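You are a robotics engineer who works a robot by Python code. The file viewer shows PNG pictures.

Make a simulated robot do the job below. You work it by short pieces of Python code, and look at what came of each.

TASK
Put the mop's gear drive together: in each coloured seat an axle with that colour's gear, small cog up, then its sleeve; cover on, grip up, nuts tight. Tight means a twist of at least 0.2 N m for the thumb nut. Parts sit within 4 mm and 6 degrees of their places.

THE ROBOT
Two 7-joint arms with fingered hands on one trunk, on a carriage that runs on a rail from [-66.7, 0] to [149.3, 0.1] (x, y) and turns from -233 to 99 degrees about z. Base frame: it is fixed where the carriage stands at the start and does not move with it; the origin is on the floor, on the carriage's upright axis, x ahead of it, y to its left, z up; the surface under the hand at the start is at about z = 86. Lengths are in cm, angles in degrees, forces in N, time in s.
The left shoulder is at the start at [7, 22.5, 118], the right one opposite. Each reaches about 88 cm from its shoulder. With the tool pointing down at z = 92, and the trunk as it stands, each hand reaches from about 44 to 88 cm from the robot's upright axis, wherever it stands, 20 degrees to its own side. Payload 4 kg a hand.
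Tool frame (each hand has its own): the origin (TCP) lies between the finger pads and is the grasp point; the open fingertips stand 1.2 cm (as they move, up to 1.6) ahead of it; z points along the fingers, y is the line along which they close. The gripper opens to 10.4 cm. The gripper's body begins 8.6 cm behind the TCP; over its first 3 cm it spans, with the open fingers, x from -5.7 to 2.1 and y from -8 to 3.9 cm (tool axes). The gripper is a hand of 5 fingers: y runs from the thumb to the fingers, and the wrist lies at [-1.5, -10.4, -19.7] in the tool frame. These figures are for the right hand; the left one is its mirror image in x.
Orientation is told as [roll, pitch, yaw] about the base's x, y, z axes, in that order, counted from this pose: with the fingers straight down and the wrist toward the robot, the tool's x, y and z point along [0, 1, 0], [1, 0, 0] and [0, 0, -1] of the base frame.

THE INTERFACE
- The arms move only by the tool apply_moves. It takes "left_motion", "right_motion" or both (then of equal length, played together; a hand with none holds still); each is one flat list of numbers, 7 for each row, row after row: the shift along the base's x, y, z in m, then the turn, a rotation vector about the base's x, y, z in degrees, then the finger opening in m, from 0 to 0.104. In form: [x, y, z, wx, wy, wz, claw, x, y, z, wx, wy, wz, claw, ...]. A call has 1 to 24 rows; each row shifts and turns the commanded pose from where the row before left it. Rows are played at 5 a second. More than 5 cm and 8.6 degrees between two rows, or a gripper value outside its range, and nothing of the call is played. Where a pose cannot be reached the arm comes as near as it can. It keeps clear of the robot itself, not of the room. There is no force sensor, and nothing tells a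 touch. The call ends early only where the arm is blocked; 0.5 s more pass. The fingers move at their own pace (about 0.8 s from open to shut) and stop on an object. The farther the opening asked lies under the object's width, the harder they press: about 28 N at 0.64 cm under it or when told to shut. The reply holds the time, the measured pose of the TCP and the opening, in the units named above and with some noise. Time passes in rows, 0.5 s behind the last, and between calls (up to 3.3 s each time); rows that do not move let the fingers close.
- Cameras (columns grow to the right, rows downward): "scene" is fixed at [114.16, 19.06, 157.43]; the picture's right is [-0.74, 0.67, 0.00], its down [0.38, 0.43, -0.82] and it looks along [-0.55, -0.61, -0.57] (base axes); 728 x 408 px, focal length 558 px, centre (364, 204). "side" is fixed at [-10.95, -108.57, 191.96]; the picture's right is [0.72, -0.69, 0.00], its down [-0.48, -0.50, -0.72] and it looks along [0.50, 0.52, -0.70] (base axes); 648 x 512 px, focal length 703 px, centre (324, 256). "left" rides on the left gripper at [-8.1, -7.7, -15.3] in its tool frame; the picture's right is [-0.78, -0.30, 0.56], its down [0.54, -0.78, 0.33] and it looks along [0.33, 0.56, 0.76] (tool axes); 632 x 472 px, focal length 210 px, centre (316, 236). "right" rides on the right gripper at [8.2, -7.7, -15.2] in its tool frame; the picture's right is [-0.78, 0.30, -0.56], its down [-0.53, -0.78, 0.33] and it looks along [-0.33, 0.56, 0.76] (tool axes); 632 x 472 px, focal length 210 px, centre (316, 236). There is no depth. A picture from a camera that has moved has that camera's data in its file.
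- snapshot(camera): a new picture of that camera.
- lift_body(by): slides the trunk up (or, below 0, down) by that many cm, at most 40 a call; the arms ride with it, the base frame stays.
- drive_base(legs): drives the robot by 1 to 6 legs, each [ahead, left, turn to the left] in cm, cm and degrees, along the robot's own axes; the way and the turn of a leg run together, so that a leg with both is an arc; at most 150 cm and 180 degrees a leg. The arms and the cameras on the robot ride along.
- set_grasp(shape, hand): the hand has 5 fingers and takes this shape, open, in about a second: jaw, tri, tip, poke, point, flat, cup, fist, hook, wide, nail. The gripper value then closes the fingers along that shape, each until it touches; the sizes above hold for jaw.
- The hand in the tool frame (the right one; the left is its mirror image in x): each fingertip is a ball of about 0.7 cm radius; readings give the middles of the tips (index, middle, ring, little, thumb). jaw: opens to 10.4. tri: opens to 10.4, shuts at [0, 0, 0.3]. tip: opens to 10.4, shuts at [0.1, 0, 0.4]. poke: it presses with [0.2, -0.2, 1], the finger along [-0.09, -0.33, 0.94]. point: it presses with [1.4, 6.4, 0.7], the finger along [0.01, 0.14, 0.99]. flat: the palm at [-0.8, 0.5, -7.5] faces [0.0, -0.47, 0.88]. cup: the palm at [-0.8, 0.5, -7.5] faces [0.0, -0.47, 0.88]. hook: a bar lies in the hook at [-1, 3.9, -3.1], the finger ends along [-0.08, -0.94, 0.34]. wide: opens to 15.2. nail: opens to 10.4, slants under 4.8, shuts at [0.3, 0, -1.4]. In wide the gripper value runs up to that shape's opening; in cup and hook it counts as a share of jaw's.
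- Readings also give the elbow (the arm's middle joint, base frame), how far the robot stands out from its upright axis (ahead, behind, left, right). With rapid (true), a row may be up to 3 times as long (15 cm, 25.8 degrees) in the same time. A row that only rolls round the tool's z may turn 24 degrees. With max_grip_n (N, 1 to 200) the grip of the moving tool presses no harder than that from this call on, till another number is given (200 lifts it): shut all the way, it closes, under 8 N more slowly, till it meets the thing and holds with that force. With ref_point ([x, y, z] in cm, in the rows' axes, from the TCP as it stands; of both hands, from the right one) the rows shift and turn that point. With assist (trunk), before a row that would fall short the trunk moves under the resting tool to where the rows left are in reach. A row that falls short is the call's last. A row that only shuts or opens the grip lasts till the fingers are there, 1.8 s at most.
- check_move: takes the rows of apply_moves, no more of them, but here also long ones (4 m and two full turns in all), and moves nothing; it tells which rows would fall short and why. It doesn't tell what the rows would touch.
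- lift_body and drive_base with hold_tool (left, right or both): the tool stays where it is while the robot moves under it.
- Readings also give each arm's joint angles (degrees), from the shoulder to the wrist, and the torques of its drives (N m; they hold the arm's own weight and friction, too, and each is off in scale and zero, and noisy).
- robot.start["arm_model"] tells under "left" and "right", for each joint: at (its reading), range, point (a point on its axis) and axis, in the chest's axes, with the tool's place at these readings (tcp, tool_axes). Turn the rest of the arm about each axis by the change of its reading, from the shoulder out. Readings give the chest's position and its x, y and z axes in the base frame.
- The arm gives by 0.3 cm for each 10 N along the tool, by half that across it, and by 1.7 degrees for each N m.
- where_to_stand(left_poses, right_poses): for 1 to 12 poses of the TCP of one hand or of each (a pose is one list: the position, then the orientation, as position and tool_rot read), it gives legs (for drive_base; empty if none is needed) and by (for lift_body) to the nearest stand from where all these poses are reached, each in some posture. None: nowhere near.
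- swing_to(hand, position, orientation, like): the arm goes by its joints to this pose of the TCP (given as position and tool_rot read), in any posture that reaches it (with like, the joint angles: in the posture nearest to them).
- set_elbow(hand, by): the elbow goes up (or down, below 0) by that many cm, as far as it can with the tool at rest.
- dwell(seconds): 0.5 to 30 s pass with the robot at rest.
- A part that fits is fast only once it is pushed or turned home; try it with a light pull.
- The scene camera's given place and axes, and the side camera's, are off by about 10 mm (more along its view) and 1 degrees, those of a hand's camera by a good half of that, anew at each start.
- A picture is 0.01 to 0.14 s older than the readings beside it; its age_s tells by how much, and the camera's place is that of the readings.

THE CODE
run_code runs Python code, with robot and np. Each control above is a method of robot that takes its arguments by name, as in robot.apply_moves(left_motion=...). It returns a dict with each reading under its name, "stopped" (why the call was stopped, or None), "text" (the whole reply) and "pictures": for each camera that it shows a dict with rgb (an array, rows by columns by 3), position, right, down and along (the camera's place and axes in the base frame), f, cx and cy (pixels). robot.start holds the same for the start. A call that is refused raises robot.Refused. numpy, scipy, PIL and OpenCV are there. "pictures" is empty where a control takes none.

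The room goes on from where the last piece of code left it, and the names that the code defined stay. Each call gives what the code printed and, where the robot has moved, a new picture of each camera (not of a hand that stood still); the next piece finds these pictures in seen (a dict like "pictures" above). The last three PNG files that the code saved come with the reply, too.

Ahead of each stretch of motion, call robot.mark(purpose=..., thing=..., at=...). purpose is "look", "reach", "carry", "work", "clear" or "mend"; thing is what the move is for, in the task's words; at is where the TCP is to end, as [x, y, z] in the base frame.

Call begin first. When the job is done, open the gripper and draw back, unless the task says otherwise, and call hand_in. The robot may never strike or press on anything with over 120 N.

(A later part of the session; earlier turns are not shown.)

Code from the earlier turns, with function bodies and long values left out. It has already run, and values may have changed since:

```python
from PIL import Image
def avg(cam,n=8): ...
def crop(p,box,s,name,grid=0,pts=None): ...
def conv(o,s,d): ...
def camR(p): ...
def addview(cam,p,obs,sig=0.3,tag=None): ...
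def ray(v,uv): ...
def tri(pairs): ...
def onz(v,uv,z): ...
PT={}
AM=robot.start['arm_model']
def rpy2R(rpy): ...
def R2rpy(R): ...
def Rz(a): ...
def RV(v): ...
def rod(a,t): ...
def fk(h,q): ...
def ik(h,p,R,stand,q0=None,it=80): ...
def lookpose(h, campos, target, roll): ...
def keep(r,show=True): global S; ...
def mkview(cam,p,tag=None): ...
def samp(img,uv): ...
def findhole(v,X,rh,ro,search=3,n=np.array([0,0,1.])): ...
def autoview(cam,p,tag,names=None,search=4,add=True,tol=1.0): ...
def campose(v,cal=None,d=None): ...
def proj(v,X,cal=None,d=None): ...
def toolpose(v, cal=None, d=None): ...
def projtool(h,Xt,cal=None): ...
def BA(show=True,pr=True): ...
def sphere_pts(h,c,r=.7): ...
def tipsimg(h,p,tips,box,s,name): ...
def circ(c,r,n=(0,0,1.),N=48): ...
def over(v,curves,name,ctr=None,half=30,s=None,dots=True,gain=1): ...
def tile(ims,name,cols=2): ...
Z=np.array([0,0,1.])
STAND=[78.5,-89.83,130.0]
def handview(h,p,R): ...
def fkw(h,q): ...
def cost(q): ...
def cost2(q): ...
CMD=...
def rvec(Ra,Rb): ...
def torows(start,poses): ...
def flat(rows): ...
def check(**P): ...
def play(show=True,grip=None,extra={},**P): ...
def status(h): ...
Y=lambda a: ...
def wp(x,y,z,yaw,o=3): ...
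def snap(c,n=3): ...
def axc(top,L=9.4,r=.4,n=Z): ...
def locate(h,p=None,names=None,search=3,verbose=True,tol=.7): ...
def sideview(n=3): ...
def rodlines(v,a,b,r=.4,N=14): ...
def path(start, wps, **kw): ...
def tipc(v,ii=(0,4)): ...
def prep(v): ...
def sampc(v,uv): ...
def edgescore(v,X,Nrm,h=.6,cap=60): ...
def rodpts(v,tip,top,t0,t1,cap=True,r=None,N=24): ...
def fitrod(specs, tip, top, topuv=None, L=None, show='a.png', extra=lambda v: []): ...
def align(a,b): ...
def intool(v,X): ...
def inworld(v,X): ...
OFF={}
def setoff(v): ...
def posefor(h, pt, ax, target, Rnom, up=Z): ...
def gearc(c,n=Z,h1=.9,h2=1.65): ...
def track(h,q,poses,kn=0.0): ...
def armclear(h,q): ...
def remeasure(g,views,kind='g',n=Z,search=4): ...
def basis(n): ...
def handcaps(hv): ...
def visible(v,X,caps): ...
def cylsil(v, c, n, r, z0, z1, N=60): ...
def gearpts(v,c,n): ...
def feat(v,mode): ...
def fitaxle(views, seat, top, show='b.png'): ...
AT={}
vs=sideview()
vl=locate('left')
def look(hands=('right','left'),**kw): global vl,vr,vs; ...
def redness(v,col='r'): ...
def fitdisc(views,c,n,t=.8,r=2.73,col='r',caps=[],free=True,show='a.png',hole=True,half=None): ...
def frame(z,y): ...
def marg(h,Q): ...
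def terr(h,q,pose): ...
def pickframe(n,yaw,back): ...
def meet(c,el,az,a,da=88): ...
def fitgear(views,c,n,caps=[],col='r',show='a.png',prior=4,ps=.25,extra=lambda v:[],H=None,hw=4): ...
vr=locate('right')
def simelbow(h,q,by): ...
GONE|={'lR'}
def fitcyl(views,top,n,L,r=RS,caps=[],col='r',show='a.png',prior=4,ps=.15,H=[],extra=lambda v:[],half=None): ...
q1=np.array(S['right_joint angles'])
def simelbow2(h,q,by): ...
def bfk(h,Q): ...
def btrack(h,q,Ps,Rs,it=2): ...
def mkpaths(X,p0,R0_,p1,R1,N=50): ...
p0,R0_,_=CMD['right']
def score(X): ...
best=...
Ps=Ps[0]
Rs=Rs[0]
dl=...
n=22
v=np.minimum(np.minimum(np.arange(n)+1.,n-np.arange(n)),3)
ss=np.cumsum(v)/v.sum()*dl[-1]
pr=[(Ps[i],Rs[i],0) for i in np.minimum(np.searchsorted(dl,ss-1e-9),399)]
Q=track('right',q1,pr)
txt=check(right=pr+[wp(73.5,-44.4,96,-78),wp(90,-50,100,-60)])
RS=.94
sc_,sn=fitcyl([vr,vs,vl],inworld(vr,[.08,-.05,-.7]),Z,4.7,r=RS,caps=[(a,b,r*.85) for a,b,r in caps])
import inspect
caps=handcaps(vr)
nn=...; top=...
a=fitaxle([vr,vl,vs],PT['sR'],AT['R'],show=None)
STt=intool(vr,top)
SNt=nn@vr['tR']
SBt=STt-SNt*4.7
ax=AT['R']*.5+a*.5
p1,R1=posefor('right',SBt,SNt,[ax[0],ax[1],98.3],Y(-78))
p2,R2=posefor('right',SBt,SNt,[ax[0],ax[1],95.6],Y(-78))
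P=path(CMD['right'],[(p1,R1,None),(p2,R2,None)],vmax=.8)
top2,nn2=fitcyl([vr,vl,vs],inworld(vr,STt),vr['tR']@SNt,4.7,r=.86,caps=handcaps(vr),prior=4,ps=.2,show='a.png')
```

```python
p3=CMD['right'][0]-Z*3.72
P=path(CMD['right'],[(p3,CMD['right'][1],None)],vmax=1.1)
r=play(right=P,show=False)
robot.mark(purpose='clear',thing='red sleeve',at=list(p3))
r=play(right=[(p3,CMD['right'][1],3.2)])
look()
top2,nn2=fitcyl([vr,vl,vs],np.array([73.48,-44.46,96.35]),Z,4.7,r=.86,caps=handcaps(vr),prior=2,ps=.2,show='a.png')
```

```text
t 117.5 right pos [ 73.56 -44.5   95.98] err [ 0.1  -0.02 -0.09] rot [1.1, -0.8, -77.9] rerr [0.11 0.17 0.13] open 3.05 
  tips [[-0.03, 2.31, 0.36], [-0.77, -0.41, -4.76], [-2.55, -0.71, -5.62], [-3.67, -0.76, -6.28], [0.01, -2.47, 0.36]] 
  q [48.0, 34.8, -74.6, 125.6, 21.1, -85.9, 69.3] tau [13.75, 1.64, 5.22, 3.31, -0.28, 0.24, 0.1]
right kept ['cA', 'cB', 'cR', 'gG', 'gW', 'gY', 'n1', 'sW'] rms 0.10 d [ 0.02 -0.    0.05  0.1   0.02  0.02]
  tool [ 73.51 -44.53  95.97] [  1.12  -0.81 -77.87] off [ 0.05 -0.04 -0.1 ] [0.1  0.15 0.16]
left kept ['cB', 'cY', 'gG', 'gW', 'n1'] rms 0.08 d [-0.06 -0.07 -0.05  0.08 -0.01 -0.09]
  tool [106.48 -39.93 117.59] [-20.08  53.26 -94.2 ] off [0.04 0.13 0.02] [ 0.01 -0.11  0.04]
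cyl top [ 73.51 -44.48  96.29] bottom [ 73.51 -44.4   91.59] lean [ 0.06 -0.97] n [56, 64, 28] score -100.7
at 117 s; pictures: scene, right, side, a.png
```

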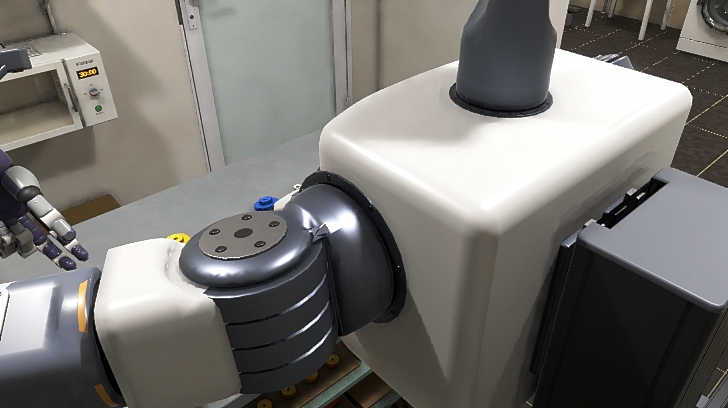

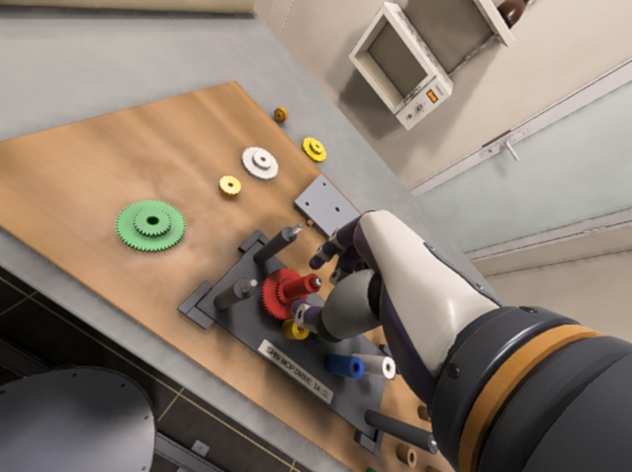

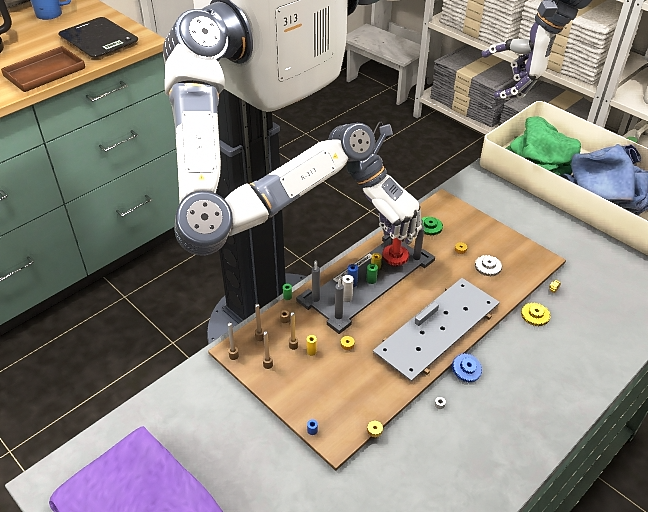

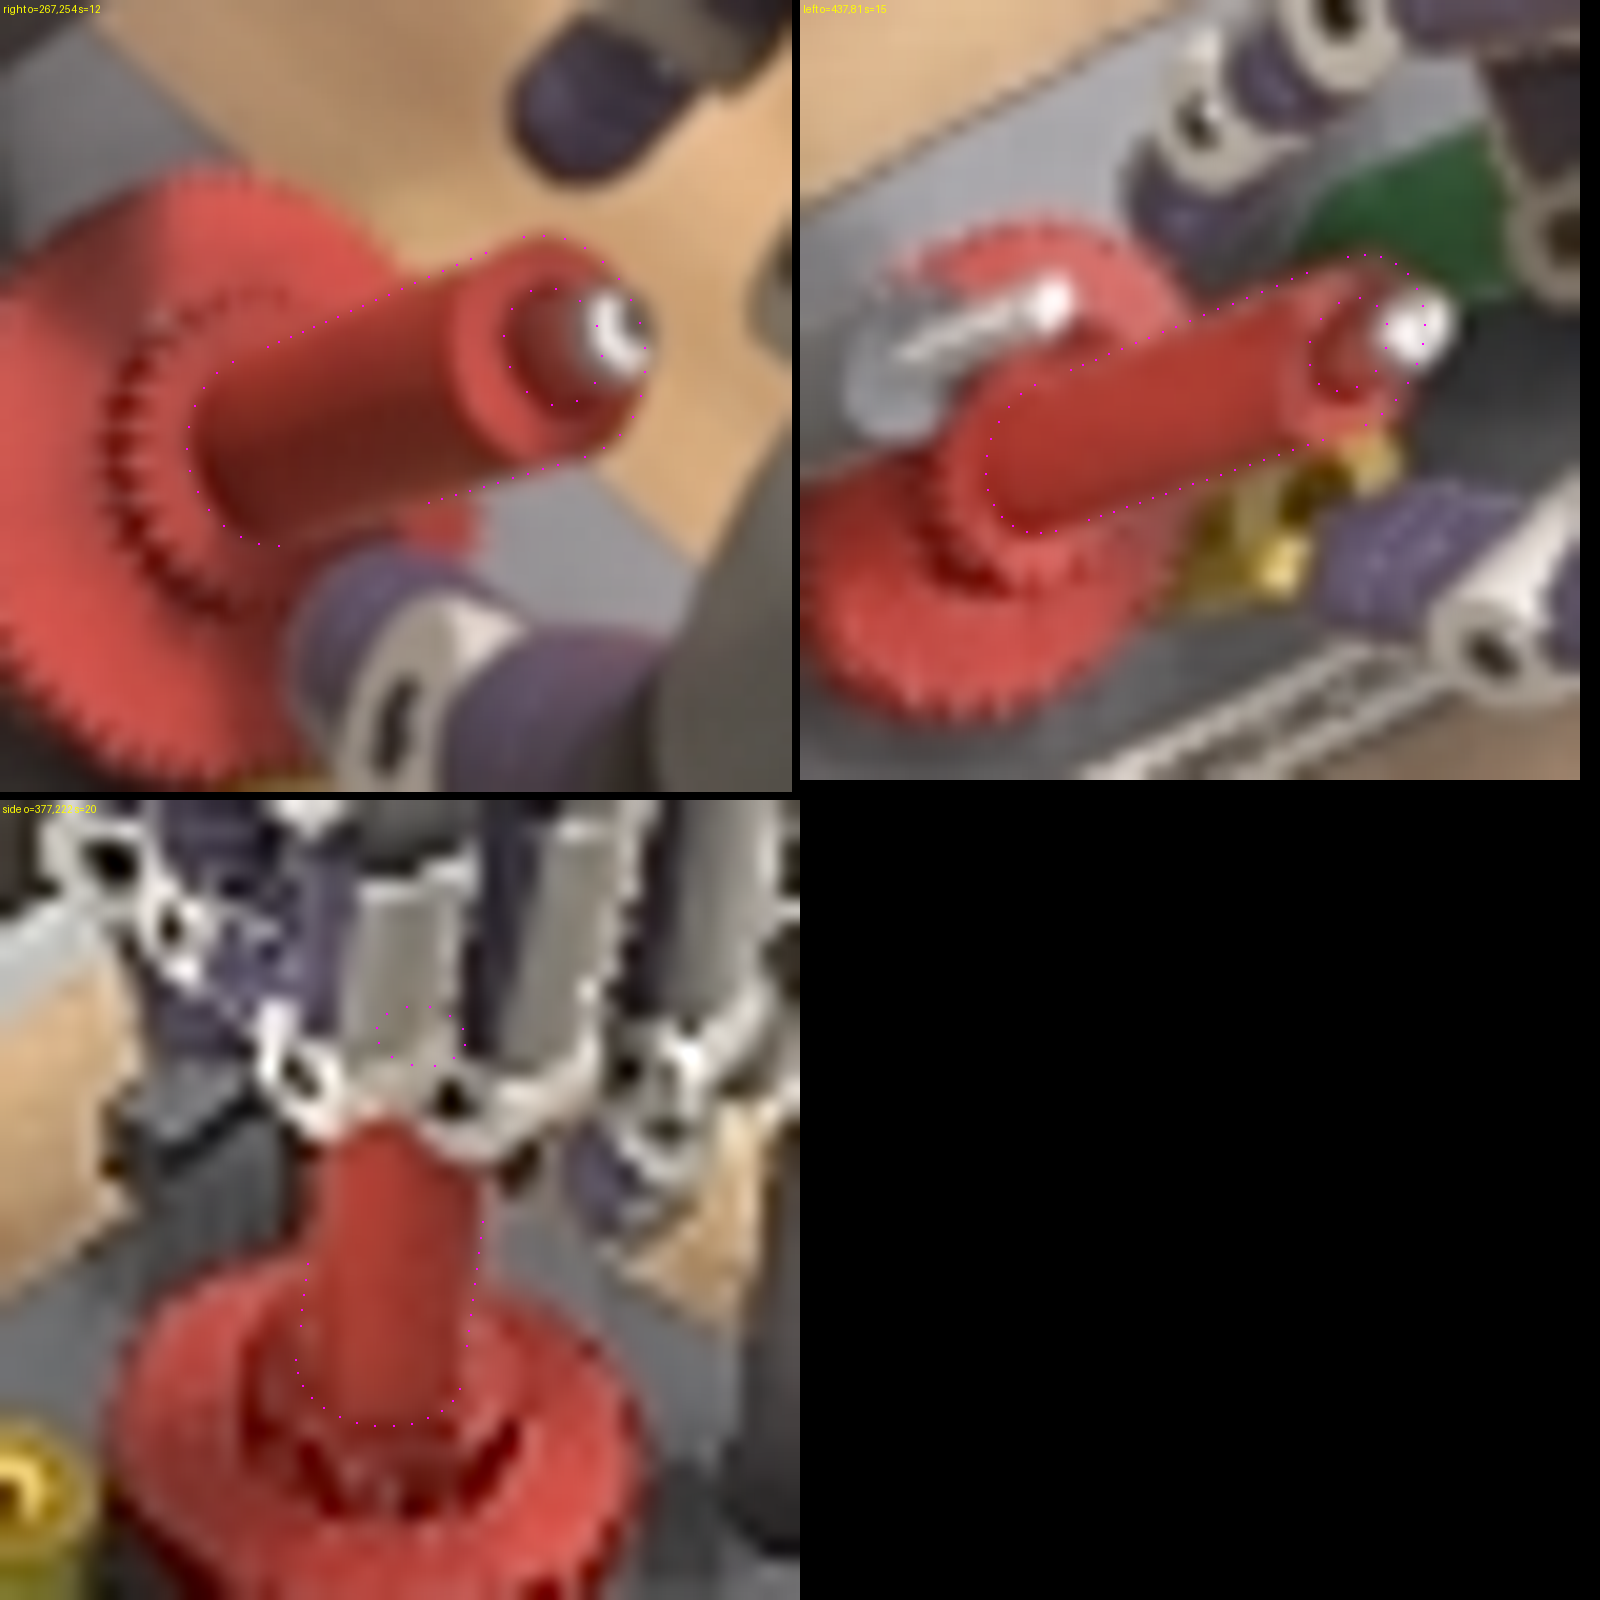

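```python
GONE|={'sR','gR','lR'}
def sim(h,start,q,legs,pr=True):
    cur=start;worst=99;j2=0
    for name,w in legs:
        P=path(cur,w,vmax=4);Q=track(h,q,P);q=Q[-1];cur=list(P[-1]);x,R,_=fkw(h,q)
        worst=min(worst,marg(h,Q));j2=max(j2,Q[:,1].max())
        if pr: print('  %-8s n=%d q='%(name,len(P)),q.round(0),'marg %.0f'%marg(h,Q),'j2max %.0f'%Q[:,1].max(),'err %.2f'%np.linalg.norm(x-cur[0]),'clear %.1f'%min(armclear(h,qq)[0] for qq in Q[::3]))
    return q,worst,j2
print(np.array(AM['right']['range']).T)
q0=S['right_joint angles']
def hop(a,b,ya,yb,za,zb,ztop,o=3): return [wp(a[0],a[1],ztop,ya,o),wp(b[0],b[1],ztop,yb,o),wp(b[0],b[1],zb,yb,o)]
for ya in (-62,-72,-82):
    print('yaw',ya)
    legs=[('a4',hop(PT['sR'],PT['a4'],-78,ya,96,95.8,101.5)),('sY',hop(PT['a4'],PT['sY'],ya,-78,96,96.3,108)),('gY',hop(PT['sY'],PT['gY'],-78,-55,96,87.3,101.5)),('sY',hop(PT['gY'],PT['sY'],-55,-85,96,92,102)),('lY',hop(PT['sY'],PT['lY'],-85,ya,96,90.4,101.5)),('sY',hop(PT['lY'],PT['sY'],ya,-78,96,96,104))]
    sim('right',CMD['right'],q0,legs)
```

```text
[[ -66.  -23. -147.    2. -164. -115. -172.]
 [ 170.  147.  147.  144.  164.  115.  172.]]
yaw -62
  a4       n=13 q= [ 43.  85. -68. 117.  68. -33.  10.] marg 10 j2max 87 err 0.00 clear 9.1
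  sY       n=15 q= [ 49.  42. -77. 132.  22. -85.  71.] marg 5 j2max 90 err 0.00 clear 10.2
  gY       n=16 q= [ 65.  -9. -69.  20.  64. -38.  -9.] marg 10 j2max 42 err 0.00 clear 9.6
  sY       n=17 q= [ 48.  40. -84. 127.  16. -85.  81.] marg 10 j2max 40 err 0.00 clear 9.1
  lY       n=14 q= [ 49.  75. -79. 107.  62. -30.  13.] marg 8 j2max 81 err 0.00 clear 5.2
  sY       n=14 q= [ 54.  43. -83. 131.  23. -83.  75.] marg 7 j2max 82 err 0.00 clear 5.4
yaw -72
  a4       n=13 q= [ 41.  85. -66. 120.  54. -37.  31.] marg 10 j2max 87 err 0.00 clear 9.0
  sY       n=15 q= [ 48.  42. -76. 132.  22. -86.  70.] marg 4 j2max 90 err 0.00 clear 10.1
  gY       n=16 q= [ 65.  -9. -68.  20.  63. -38.  -9.] marg 10 j2max 42 err 0.00 clear 9.6
  sY       n=17 q= [ 48.  40. -83. 127.  15. -86.  80.] marg 10 j2max 40 err 0.00 clear 9.1
  lY       n=14 q= [ 46.  75. -76. 110.  47. -34.  35.] marg 8 j2max 81 err 0.00 clear 5.0
  sY       n=14 q= [ 52.  43. -81. 131.  23. -84.  74.] marg 7 j2max 82 err 0.00 clear 5.2
yaw -82
  a4       n=13 q= [ 39.  84. -65. 123.  43. -43.  49.] marg 9 j2max 86 err 0.00 clear 9.0
  sY       n=15 q= [ 47.  42. -75. 132.  22. -86.  70.] marg 4 j2max 89 err 0.00 clear 10.1
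  gY       n=16 q= [ 64.  -9. -67.  20.  62. -38. -10.] marg 10 j2max 42 err 0.00 clear 9.6
  sY       n=17 q= [ 47.  40. -82. 127.  15. -86.  80.] marg 10 j2max 40 err 0.00 clear 9.1
  lY       n=14 q= [ 43.  74. -73. 113.  36. -41.  52.] marg 8 j2max 80 err 0.00 clear 5.1
  sY       n=14 q= [ 51.  42. -80. 131.  22. -84.  73.] marg 7 j2max 81 err 0.00 clear 5.2
at 117 s; pictures: none, as the robot has not moved
```

```python
ST0=list(STAND);print(ST0)
def job(ya=-72):
    L=[];prev=PT['sR'];yp=-78
    def add(name,p,yaw,z,ztop):
        nonlocal prev,yp
        L.append((name,hop(prev,p,yp,yaw,0,z,ztop)));prev=p;yp=yaw
    for c,a,yg,ypl in (('Y','a4',-55,-85),('G','a2',-35,-75),('B','a5',-70,-85),('W','a3',-35,-60)):
        s=PT['s'+c]
        add(a,PT[a],ya,95.8,101.5);add('s'+c,s,-78,96.3,108);add('g'+c,PT['g'+c],yg,PT['g'+c][2]-.3,101.5);add('s'+c,s,ypl,s[2]+1.3,102)
        add('l'+c,PT['l'+c],ya,PT['l'+c][2]-.5,101.5);add('s'+c,s,-78,96,104)
    add('cover',np.array([66,-58.5,0]),-90,89.5,103);add('coverp',np.array([66,-40,0]),-90,98,104)
    return L
for dx in (0,-6,-12,-18):
  for dz in (0,6):
    STAND=type(STAND)([ST0[0]+dx,ST0[1],ST0[2]+dz]) if not isinstance(STAND,np.ndarray) else np.array([ST0[0]+dx,ST0[1],ST0[2]+dz])
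    P=path(CMD['right'],[wp(73.5,-44.5,101.5,-78)]);STb=STAND;STAND=ST0;q=track('right',q0,P)[-1];STAND=STb
    cur=[P[-1][0]+[dx,0,dz],P[-1][1],3];L=job();L[0]=(L[0][0],L[0][1][1:])
    out=[]
    for name,w in L:
        P=path(cur,w,vmax=4);Q=track('right',q,P);q=Q[-1];cur=list(P[-1]);e=np.linalg.norm(fkw('right',q)[0]-cur[0])
        out.append('%s:%d/%d%s'%(name,marg('right',Q),Q[:,1].max(),'!' if e>.05 else ''))
    print(dx,dz,' '.join(out))
STAND=ST0
```

```text
[78.5, -89.83, 130.0]
0 0 a4:9/87 sY:4/90 gY:9/41 sY:10/40 lY:8/80 sY:6/81 a2:3/99 sG:3/104 gG:10/48 sG:10/49 lG:0/91 sG:0/92 a5:9/93 sB:2/96 gB:6/56 sB:5/54 lB:5/73 sB:4/74 a3:4/104 sW:5/109 gW:9/61 sW:12/65 lW:13/65 sW:8/62 cover:9/62 coverp:2/45
0 6 a4:11/83 sY:6/87 gY:0/41! sY:0/147! lY:0/147! sY:0/147! a2:0/147 sG:0/147! gG:0/147! sG:0/147! lG:0/147! sG:0/147! a5:0/147 sB:0/147! gB:0/147! sB:0/147! lB:0/147! sB:0/147! a3:0/147 sW:0/147! gW:0/147! sW:0/147! lW:0/147! sW:0/147! cover:0/147! coverp:0/147!
-6 0 a4:10/79 sY:5/81 gY:7/30! sY:0/1! lY:0/-23! sY:0/-23! a2:0/-23! sG:0/-23! gG:0/-23! sG:0/-23! lG:0/-23! sG:0/-23! a5:0/-23! sB:0/-23! gB:0/-23! sB:0/-23! lB:0/-23! sB:0/-23! a3:0/-23! sW:0/-23! gW:0/-23! sW:0/-23! lW:0/-23! sW:0/-23! cover:0/-23! coverp:0/-23!
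-6 6 a4:11/75 sY:7/79 gY:0/147! sY:0/-23! lY:0/-23! sY:0/-23! a2:0/-23! sG:0/-23! gG:0/-23! sG:0/-23! lG:0/-23! sG:0/-23! a5:0/-23! sB:0/-23! gB:0/-23! sB:0/-23! lB:0/-23! sB:0/-23! a3:0/-23! sW:0/-23! gW:0/-23! sW:0/-23! lW:0/-23! sW:0/-23! cover:0/-23! coverp:0/-23!
-12 0 a4:10/69 sY:7/70 gY:0/19! sY:0/-23! lY:0/-23! sY:0/-23! a2:0/-23! sG:0/-23! gG:0/-23! sG:0/-23! lG:0/-23! sG:0/-23! a5:0/-23! sB:0/-23! gB:0/-23! sB:0/-23! lB:0/-23! sB:0/-23! a3:0/-23! sW:0/-23! gW:0/-23! sW:0/-23! lW:0/-23! sW:0/-23! cover:0/-23! coverp:0/-23!
-12 6 a4:12/67 sY:9/69 gY:0/147! sY:0/147! lY:0/147! sY:0/147! a2:0/147! sG:0/147! gG:0/147! sG:0/147! lG:0/147! sG:0/147! a5:0/147! sB:0/147! gB:0/147! sB:0/147! lB:0/147! sB:0/147! a3:0/147! sW:0/147! gW:0/147! sW:0/147! lW:0/147! sW:0/147! cover:0/147! coverp:0/147!
-18 0 a4:11/58 sY:7/58 gY:0/147! sY:0/-23! lY:0/-23! sY:0/-23! a2:0/-23! sG:0/-23! gG:0/-23! sG:0/-23! lG:0/-23! sG:0/-23! a5:0/-23! sB:0/-23! gB:0/-23! sB:0/-23! lB:0/-23! sB:0/-23! a3:0/-23! sW:0/-23! gW:0/-23! sW:0/-23! lW:0/-23! sW:0/-23! cover:0/-23! coverp:0/-23!
-18 6 a4:13/57 sY:10/58 gY:0/147! sY:0/52! lY:0/-23! sY:0/-23! a2:0/-23! sG:0/-23! gG:0/-23! sG:0/-23! lG:0/-23! sG:0/-23! a5:0/-23! sB:0/-23! gB:0/-23! sB:0/-23! lB:0/-23! sB:0/-23! a3:0/-23! sW:0/-23! gW:0/-23! sW:0/-23! lW:0/-23! sW:0/-23! cover:0/-23! coverp:0/-23!
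at 117 s; pictures: none, as the robot has not moved
```

```python
a=PT['a4'];ya=-68
pg,Rg=posefor('right',np.array([.1,0,-.6]),None,a,Y(ya))
OFF['right']=(np.array([.04,-.05,-.1]),np.eye(3))
pg,Rg=posefor('right',np.array([.1,0,-.6]),None,a,Y(ya))
P=path(CMD['right'],[wp(73.46,-44.5,102,-78,3.2),wp(pg[0]+2,pg[1],102,ya,2.6),(pg+Z*3.2,Rg,2.6)],vmax=4)
Q=track('right',q0,P);print(len(P),Q[-1].round(),marg('right',Q));print(check(right=P))
print(np.array([p[0] for p in P]).round(1))
```

```text
12 [ 44.  87. -64. 121.  65. -38.  21.] 9.862878495964509
every row is in reach
right fingertips at the last pose, as now bent (base frame): [[44.4, -47.6, 98.5], [42.6, -45.4, 103.7], [40.9, -45.7, 104.6], [39.9, -46.1, 105.2], [42.6, -43.2, 98.6]]
[[ 73.5 -44.5  97.1]
 [ 73.4 -44.5  99.7]
 [ 71.7 -44.6 101.8]
 [ 68.1 -44.7 102. ]
 [ 64.3 -44.8 102. ]
 [ 60.5 -44.9 102. ]
 [ 56.7 -45.  102. ]
 [ 52.8 -45.2 102. ]
 [ 49.  -45.3 102. ]
 [ 45.5 -45.4 101.5]
 [ 44.  -45.4  99.8]
 [ 43.5 -45.4  99. ]]
at 117 s; pictures: scene, side
```

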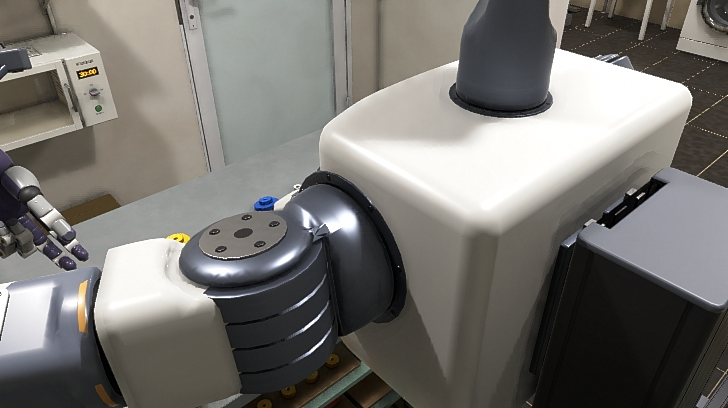

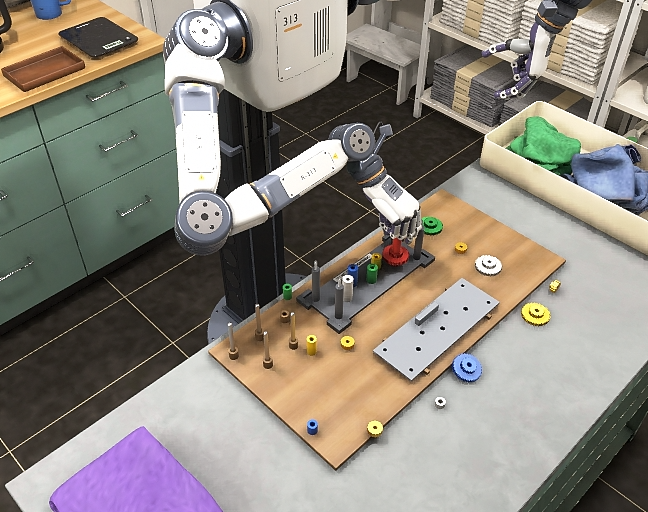

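```python
robot.mark(purpose='reach',thing='axle for the yellow seat',at=list(pg))
r=play(right=P)
look()
foot=np.array([a[0],a[1],89.0])
at=fitaxle([vr,vl,vs],foot,a,show='a.png')
```

```text
t 120.4 right pos [ 43.46 -45.58  98.98] err [ 0.   -0.17 -0.04] rot [0.2, -0.1, -67.9] rerr [-0.02 -0.22  0.1 ] open 2.71 
  tips [[-0.03, 2.04, 0.36], [-0.81, -0.3, -4.67], [-2.57, -0.63, -5.68], [-3.58, -0.8, -6.25], [-0.04, -2.09, 0.33]] 
  q [43.6, 87.2, -63.4, 120.8, 65.5, -38.4, 20.1] tau [8.11, 12.15, 6.29, 0.67, 0.12, 0.6, 0.1]
right kept ['cA', 'cB', 'cBl', 'cC', 'cD', 'cG', 'cR', 'cW', 'gW', 'gY', 'lG', 'lW', 'lY', 'n2', 'sB', 'sG', 'sW', 'sY'] rms 0.11 d [-0.03  0.12 -0.04  0.   -0.01  0.01]
  tool [ 43.44 -45.48  98.99] [ -0.01  -0.11 -67.9 ] off [-0.01 -0.07 -0.03] [-0.1  -0.03  0.1 ]
left kept ['cB', 'cY', 'gG', 'gW', 'lG', 'n1', 'sB', 'sG', 'sW'] rms 0.08 d [-0.11 -0.08 -0.08  0.03  0.08 -0.12]
  tool [106.5  -39.94 117.64] [-20.15  53.34 -94.2 ] off [0.06 0.12 0.06] [ 0.09 -0.08  0.09]
axle top [ 43.6  -45.37  96.23] from seat [0.01 0.05 7.23]
at 120 s; pictures: scene, right, side, a.png
```

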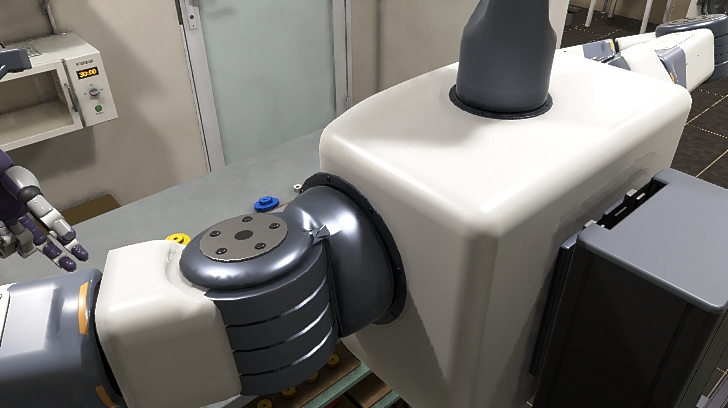

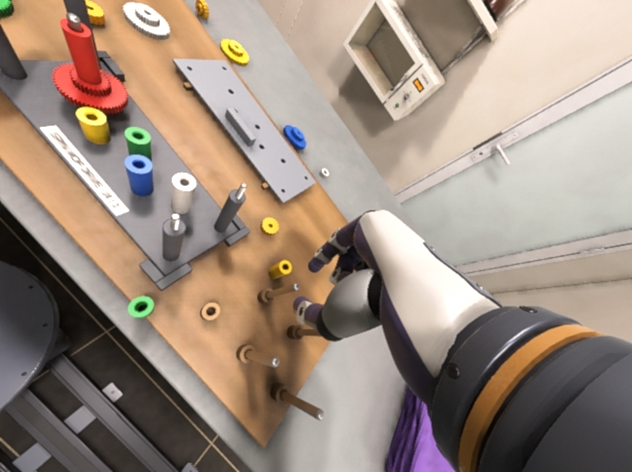

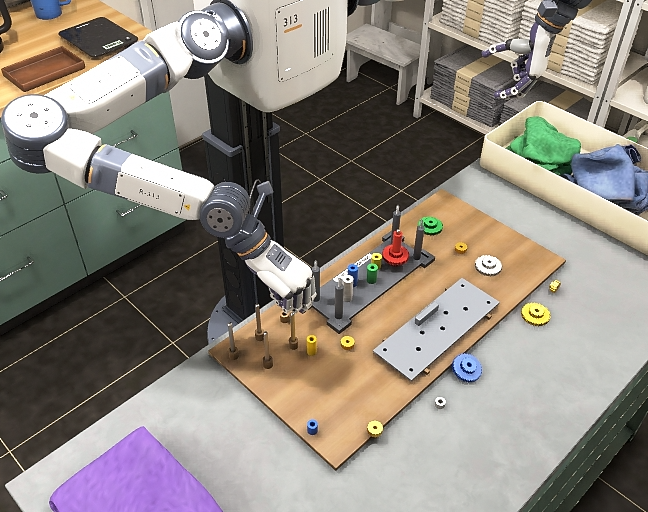

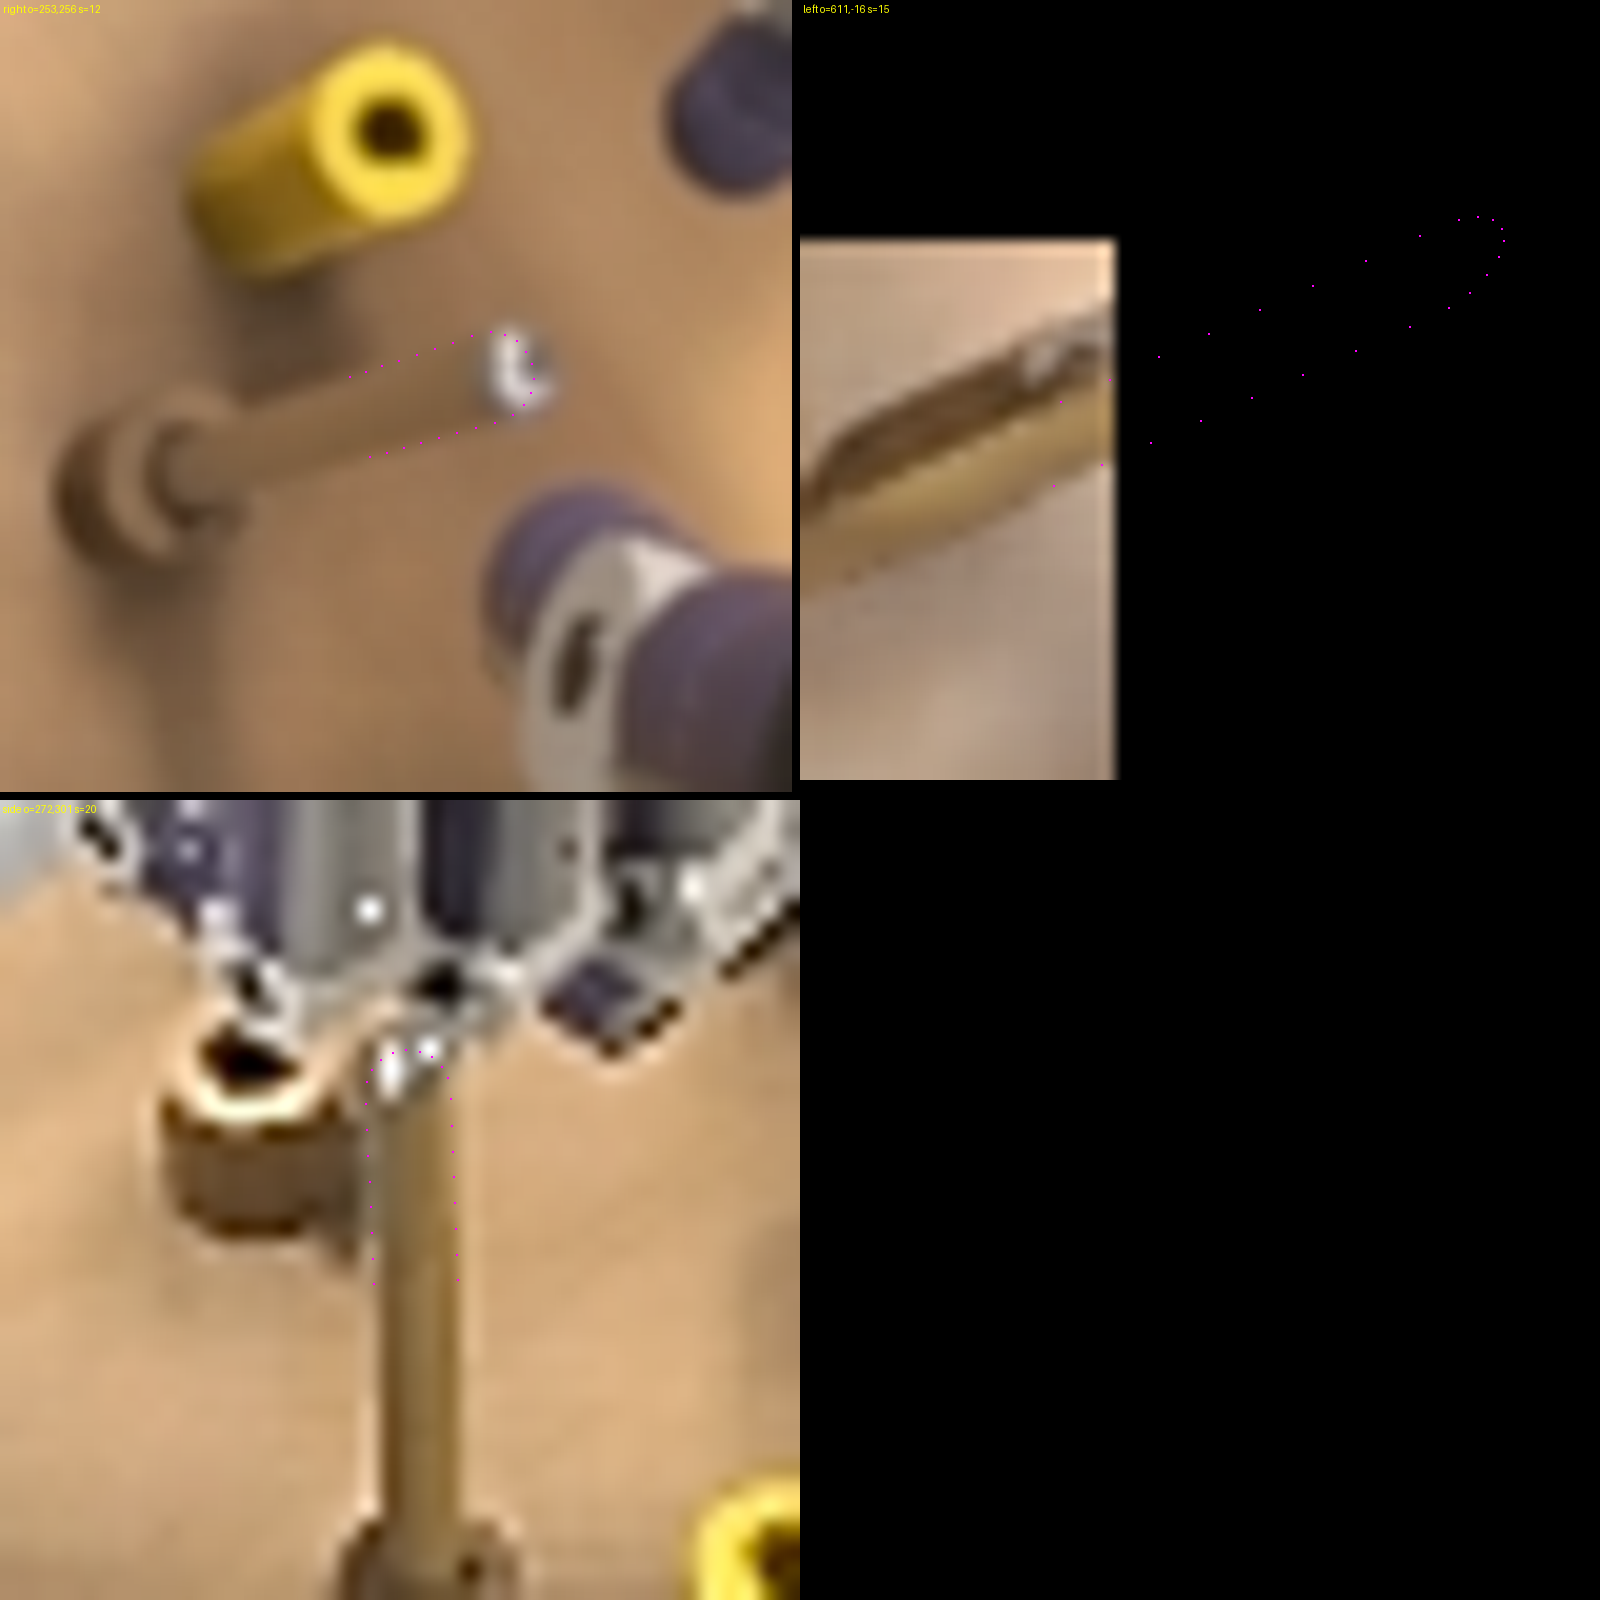

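```python
setoff(vr)
ATt=np.array([.1,.03,-.6]);ANt=np.array([-.005,.06,-1.]);ANt/=np.linalg.norm(ANt)
a=np.array([43.6,-45.40,96.35])
OFF['right']=(np.array([0,-.07,-.08]),np.eye(3))
pg,Rg=posefor('right',ATt,ANt,a,Y(ya));print(pg,R2rpy(Rg))
r=play(right=path(CMD['right'],[(pg,Rg,None)],vmax=1.2),show=False)
r=play(right=[(pg,Rg,0)],grip=7)
robot.mark(purpose='carry',thing='axle for the yellow seat',at=[69.9,-42.3,96.3])
r=play(right=path(CMD['right'],[(pg+Z*3.5,Rg,None)],vmax=1.2))
look()
tip,top=fitrod([(vr,0,5,True,1),(vs,0,5,True,.7)],inworld(vr,ATt-ANt*9.3),inworld(vr,ATt),L=9.3)
print(intool(vr,tip),intool(vr,top))
```

```text
[ 43.51 -45.37  95.83] [ -0.29  -3.43 -67.99]
t 123.3 right pos [ 43.52 -45.46  95.75] err [ 0.01 -0.09 -0.08] rot [0.0, -3.3, -67.7] rerr [ 0.23 -0.21  0.31] open 0.39 
  tips [[0.17, 0.6, 0.36], [-0.77, -0.3, -5.23], [-2.4, -0.69, -6.0], [-3.65, -0.75, -6.58], [-0.01, -1.23, 0.23]] 
  q [39.2, 86.5, -66.1, 119.6, 55.7, -29.9, 26.0] tau [8.01, 11.85, 6.61, 0.48, 0.13, 0.62, 0.09]
t 124.5 right pos [ 43.57 -45.32  99.31] err [ 0.06  0.05 -0.02] rot [0.0, -3.3, -67.7] rerr [ 0.23 -0.21  0.31] open 0.38 
  tips [[0.17, 0.6, 0.36], [-0.81, -0.21, -5.81], [-2.51, -0.51, -6.41], [-3.71, -0.46, -7.06], [-0.01, -1.23, 0.23]] 
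  q [41.6, 89.2, -63.4, 122.2, 62.1, -33.2, 22.8] tau [8.29, 12.61, 6.4, 0.54, 0.05, 0.54, 0.15]
right kept ['cA', 'cB', 'cBl', 'cC', 'cD', 'cG', 'cR', 'cW', 'gW', 'gY', 'lG', 'lW', 'lY', 'n2', 'sB', 'sG', 'sW', 'sY'] rms 0.15 d [-0.07 -0.01  0.03  0.04  0.06  0.12]
  tool [ 43.54 -45.38  99.24] [ -0.2   -3.4  -67.82] off [ 0.04 -0.01 -0.09] [ 0.06 -0.07  0.18]
left kept ['cB', 'cY', 'gG', 'gW', 'lG', 'n1', 'sB', 'sG', 'sW'] rms 0.08 d [-0.12 -0.07 -0.09  0.03  0.08 -0.12]
  tool [106.5  -39.95 117.63] [-20.15  53.35 -94.21] off [0.06 0.12 0.06] [ 0.1  -0.07  0.09]
tip [ 43.58 -45.15  90.51] top [ 43.38 -45.16  99.81] L 9.30 lean deg [-1.2  -0.04] score -98.3
[ 0.15 -0.72  8.69] [-0.07 -0.23 -0.59]
at 125 s; pictures: scene, right, side, a.png
```

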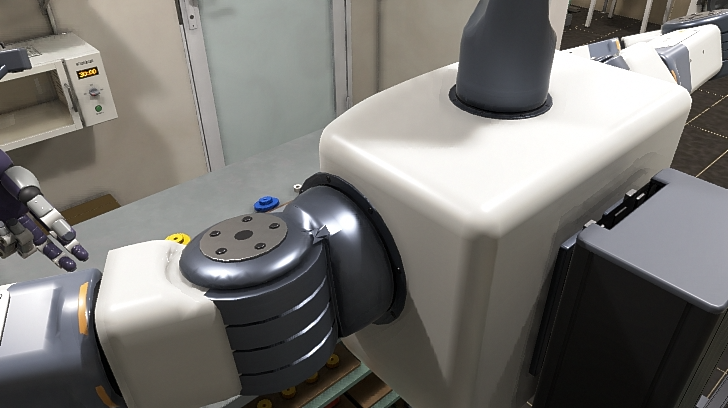

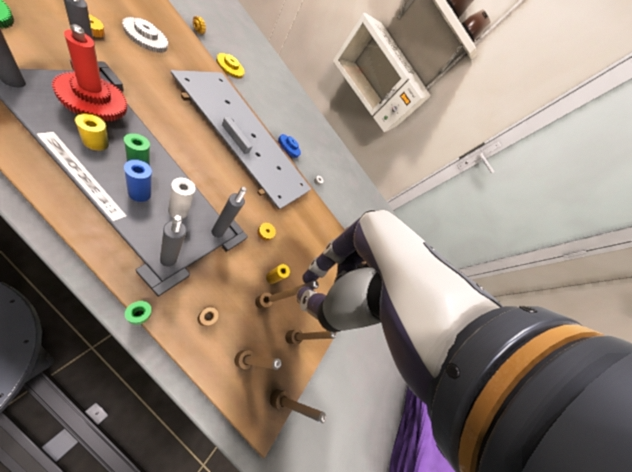

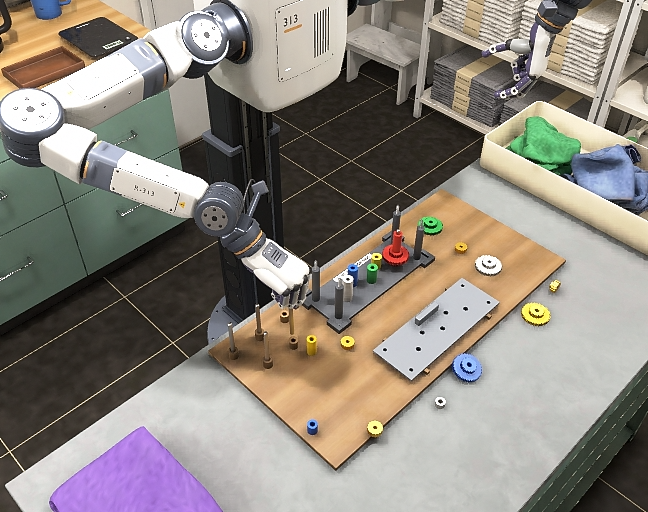

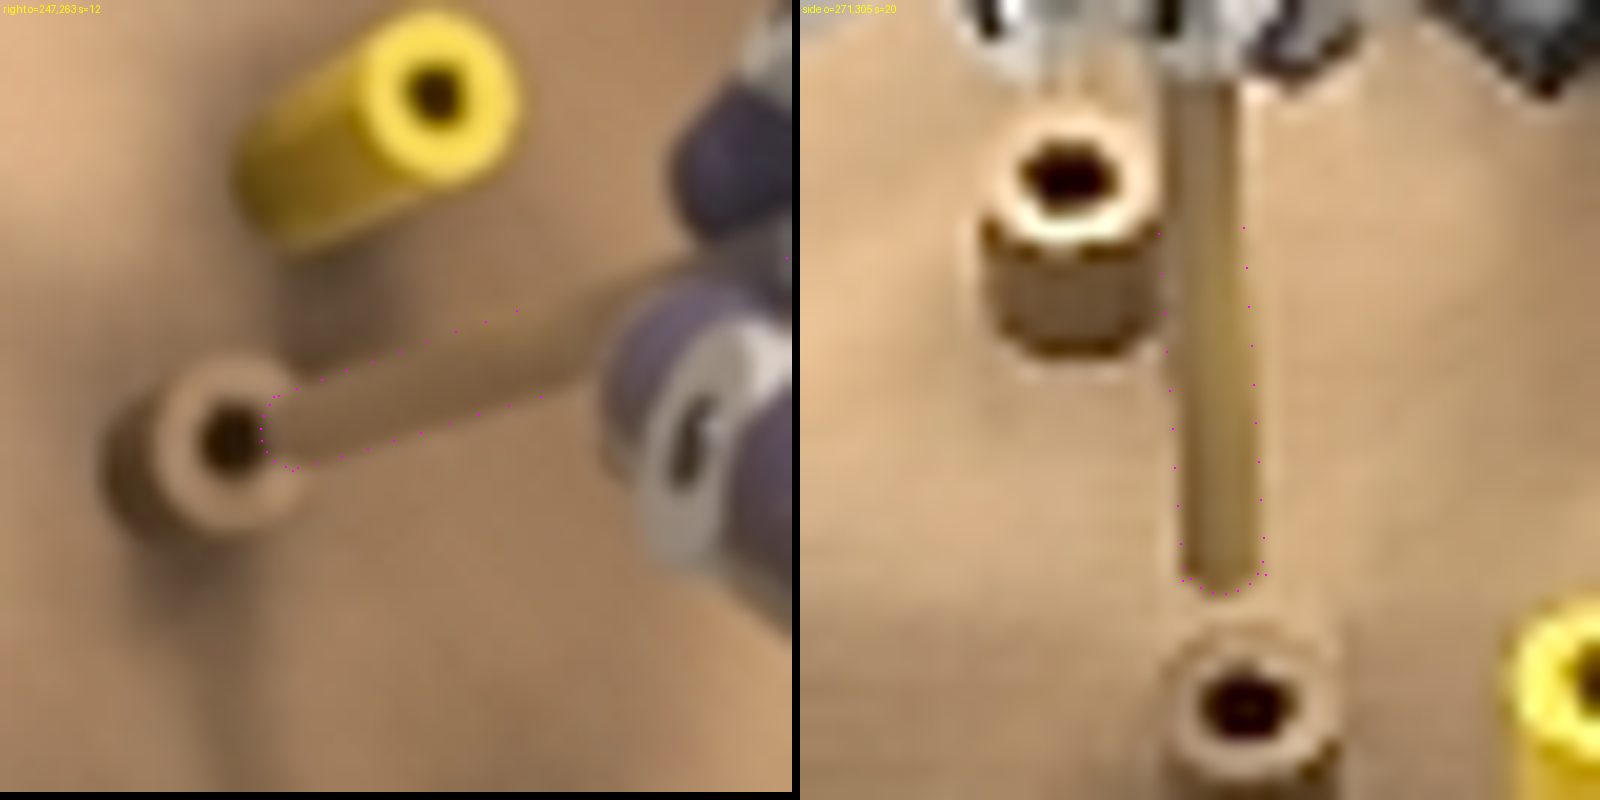

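```python
TIPt=np.array([.15,-.72,8.69]);TOPt=np.array([.05,-.25,-.59]);ANt=(TOPt-TIPt)/np.linalg.norm(TOPt-TIPt)
OFF['right']=(np.array([.04,-.05,-.12]),np.eye(3))
s=PT['sY']
ph,Rh=posefor('right',TIPt,ANt,s+Z*1.3,Y(-78))
R0=CMD['right'][1];p0=CMD['right'][0]
P=path(CMD['right'],[(p0+[.5,0,3.5],R0,None),(np.array([51,-43.6,106]),posefor('right',TIPt,ANt,s,Y(-72))[1],None),(np.array([ph[0]-1,ph[1],105.5]),Rh,None),(ph,Rh,None)],vmax=3.2)
Q=track('right',S['right_joint angles'],P);print(len(P),Q[-1].round(),marg('right',Q),Q[:,1].max());t=check(right=P);print(t[:60])
print(np.array([p[0]+p[1]@TIPt for p in P]).round(1).tolist())
if t.startswith('every row') and marg('right',Q)>3:
    r=play(right=P)
    look()
    tip,top=fitrod([(vr,0,5,True,1),(vl,0,5,True,1),(vs,0,5,True,.5)],inworld(vr,TIPt),inworld(vr,TOPt),L=9.3)
    print(intool(vr,tip),intool(vr,top),tip-s)
```

```text
23 [ 60.  43. -82. 136.  27. -88.  77.] 0.0 90.69573354799493
every row is in reach
right fingertips at the last pose, as 
[[43.7, -45.2, 91.7], [44.1, -45.1, 93.8], [44.8, -45.0, 94.4], [45.5, -44.8, 94.8], [46.2, -44.6, 95.1], [47.0, -44.4, 95.4], [47.7, -44.3, 95.7], [48.4, -44.1, 96.0], [49.1, -43.9, 96.3], [49.9, -43.8, 96.7], [50.6, -43.6, 97.0], [51.7, -43.5, 97.2], [53.4, -43.3, 97.2], [55.5, -43.2, 97.2], [57.5, -43.0, 97.1], [59.5, -42.9, 97.0], [61.6, -42.7, 97.0], [63.6, -42.6, 96.9], [65.7, -42.5, 96.9], [67.7, -42.3, 96.8], [69.1, -42.3, 95.4], [69.6, -42.3, 93.1], [69.8, -42.3, 92.2]]
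at 125 s; pictures: scene, side
```

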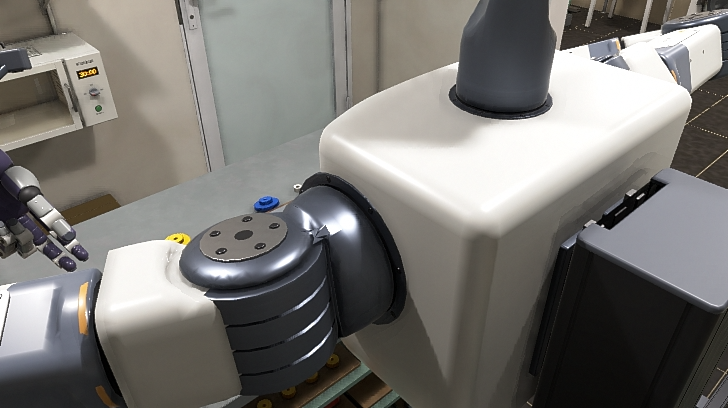

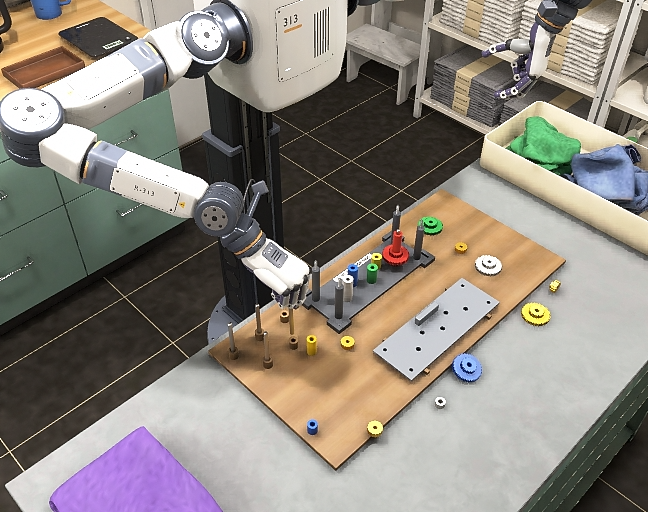

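```python
print(Q.round(0)[::2])
def RR(y): return posefor('right',TIPt,ANt,s,Y(y))[1]
for ym,yy,ye in ((-72,-50.5,-78),(-60,-50.5,-70),(-55,-50.5,-60),(-55,-43.6,-60)):
    ph,Rh=posefor('right',TIPt,ANt,s+Z*1.3,Y(ye))
    P=path(CMD['right'],[(np.array([44.5,-46,103.]),R0,None),(np.array([54.5,yy,105.]),RR(ym),None),(np.array([ph[0]-.5,ph[1]-.7,104.5]),Rh,None),(ph,Rh,None)],vmax=3.2)
    Q=track('right',S['right_joint angles'],P);print(ym,yy,ye,len(P),Q[-1].round(),'marg %.1f'%marg('right',Q),Q[:,1].max().round())
```

```text
[[  42.   90.  -63.  123.   63.  -34.   23.]
 [  45.   90.  -60.  129.   56.  -43.   38.]
 [  46.   86.  -60.  134.   43.  -58.   61.]
 [  47.   78.  -59.  138.   37.  -78.   77.]
 [  49.   69.  -59.  139.   35.  -97.   89.]
 [  52.   59.  -59.  137.   35. -115.  102.]
 [  61.   55.  -69.  137.   38. -115.  108.]
 [  62.   52.  -72.  140.   36. -112.  100.]
 [  63.   50.  -74.  141.   35. -105.   92.]
 [  64.   47.  -76.  141.   35.  -98.   83.]
 [  64.   44.  -79.  139.   33.  -90.   76.]
 [  60.   43.  -82.  136.   27.  -88.   77.]]
-72 -50.5 -78 19 [  87.   18. -106.  119.   65. -114.  157.] marg 0.0 89.0
-60 -50.5 -70 18 [  85.   20. -104.  122.   58. -115.  149.] marg 0.0 89.0
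-55 -50.5 -60 17 [  80.   23. -100.  126.   49. -115.  137.] marg 0.0 89.0
-55 -43.6 -60 16 [  80.   23. -101.  126.   49. -115.  138.] marg 0.0 89.0
at 125 s; pictures: none, as the robot has not moved
```

```python
print(R2rpy(R0),R2rpy(RR(-72)),R2rpy(RR(-55)),R2rpy(Rh),R2rpy(Y(-72)),ANt)
print([R2rpy(p[1]).round(0).tolist() for p in P])
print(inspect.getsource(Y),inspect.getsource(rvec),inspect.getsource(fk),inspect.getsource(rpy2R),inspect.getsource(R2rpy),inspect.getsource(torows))
```

```text
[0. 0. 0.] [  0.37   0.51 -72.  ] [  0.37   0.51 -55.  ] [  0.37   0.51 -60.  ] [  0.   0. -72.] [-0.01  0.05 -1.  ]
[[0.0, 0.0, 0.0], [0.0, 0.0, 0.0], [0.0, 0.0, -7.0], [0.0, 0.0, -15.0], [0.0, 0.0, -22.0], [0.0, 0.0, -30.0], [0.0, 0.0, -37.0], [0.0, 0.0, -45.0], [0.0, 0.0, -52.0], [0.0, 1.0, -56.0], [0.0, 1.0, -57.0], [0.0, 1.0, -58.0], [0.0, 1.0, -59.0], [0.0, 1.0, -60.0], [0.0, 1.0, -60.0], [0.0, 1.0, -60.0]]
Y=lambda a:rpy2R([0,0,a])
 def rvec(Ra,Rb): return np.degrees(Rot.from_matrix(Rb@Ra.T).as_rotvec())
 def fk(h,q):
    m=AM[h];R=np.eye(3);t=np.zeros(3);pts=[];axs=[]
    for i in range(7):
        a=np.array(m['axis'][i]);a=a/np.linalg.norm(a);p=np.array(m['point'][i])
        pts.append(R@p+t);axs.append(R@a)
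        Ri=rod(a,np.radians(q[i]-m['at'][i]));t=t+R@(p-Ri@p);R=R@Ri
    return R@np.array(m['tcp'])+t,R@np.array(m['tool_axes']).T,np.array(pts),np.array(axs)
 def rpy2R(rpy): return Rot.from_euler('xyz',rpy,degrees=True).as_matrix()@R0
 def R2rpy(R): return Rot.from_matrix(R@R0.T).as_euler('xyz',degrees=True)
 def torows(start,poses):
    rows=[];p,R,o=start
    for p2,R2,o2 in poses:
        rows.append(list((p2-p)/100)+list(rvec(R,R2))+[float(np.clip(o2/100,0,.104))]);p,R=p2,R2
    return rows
at 125 s; pictures: none, as the robot has not moved
```

```python
R0=np.array([[0,1,0],[1,0,0],[0,0,-1.]]).T
import types
used=set()
def names(co):
    s_=set(co.co_names)
    for c_ in co.co_consts:
        if isinstance(c_,types.CodeType): s_|=names(c_)
    return s_
for k_,f_ in list(globals().items()):
    if isinstance(f_,types.FunctionType) and f_.__globals__ is globals(): used|=names(f_.__code__)
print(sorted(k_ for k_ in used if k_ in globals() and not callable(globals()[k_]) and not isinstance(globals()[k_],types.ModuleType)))
print(R2rpy(CMD['right'][1]))
ph,Rh=posefor('right',TIPt,ANt,s+Z*1.3,Y(-76))
pc,Rc=CMD['right'][:2]
P=path(CMD['right'],[(pc+[.5,0,3.5],Rc,None),(np.array([51,-43.8,105.5]),RR(-70),None),(np.array([ph[0]-1,ph[1],104.8]),Rh,None),(ph,Rh,None)],vmax=3.2)
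Q=track('right',S['right_joint angles'],P);print(len(P),Q[-1].round(),marg('right',Q),Q[:,1].max(),R2rpy(Rh))
print(np.array([p[0]+p[1]@TIPt for p in P]).round(1).tolist())
```

```text
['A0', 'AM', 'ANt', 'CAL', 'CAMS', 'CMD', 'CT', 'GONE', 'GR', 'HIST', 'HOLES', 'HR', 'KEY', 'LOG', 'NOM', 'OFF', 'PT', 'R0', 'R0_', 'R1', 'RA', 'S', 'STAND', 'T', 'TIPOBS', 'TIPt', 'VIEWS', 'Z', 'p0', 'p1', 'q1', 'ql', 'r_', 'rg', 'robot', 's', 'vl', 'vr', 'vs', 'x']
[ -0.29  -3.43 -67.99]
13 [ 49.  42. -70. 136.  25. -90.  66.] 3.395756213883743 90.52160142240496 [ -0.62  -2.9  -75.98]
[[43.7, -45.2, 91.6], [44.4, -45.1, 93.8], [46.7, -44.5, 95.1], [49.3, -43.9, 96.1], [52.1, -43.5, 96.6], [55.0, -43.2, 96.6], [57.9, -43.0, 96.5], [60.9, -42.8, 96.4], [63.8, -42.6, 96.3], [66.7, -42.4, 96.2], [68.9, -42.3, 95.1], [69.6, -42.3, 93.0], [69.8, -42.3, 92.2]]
at 125 s; pictures: none, as the robot has not moved
```

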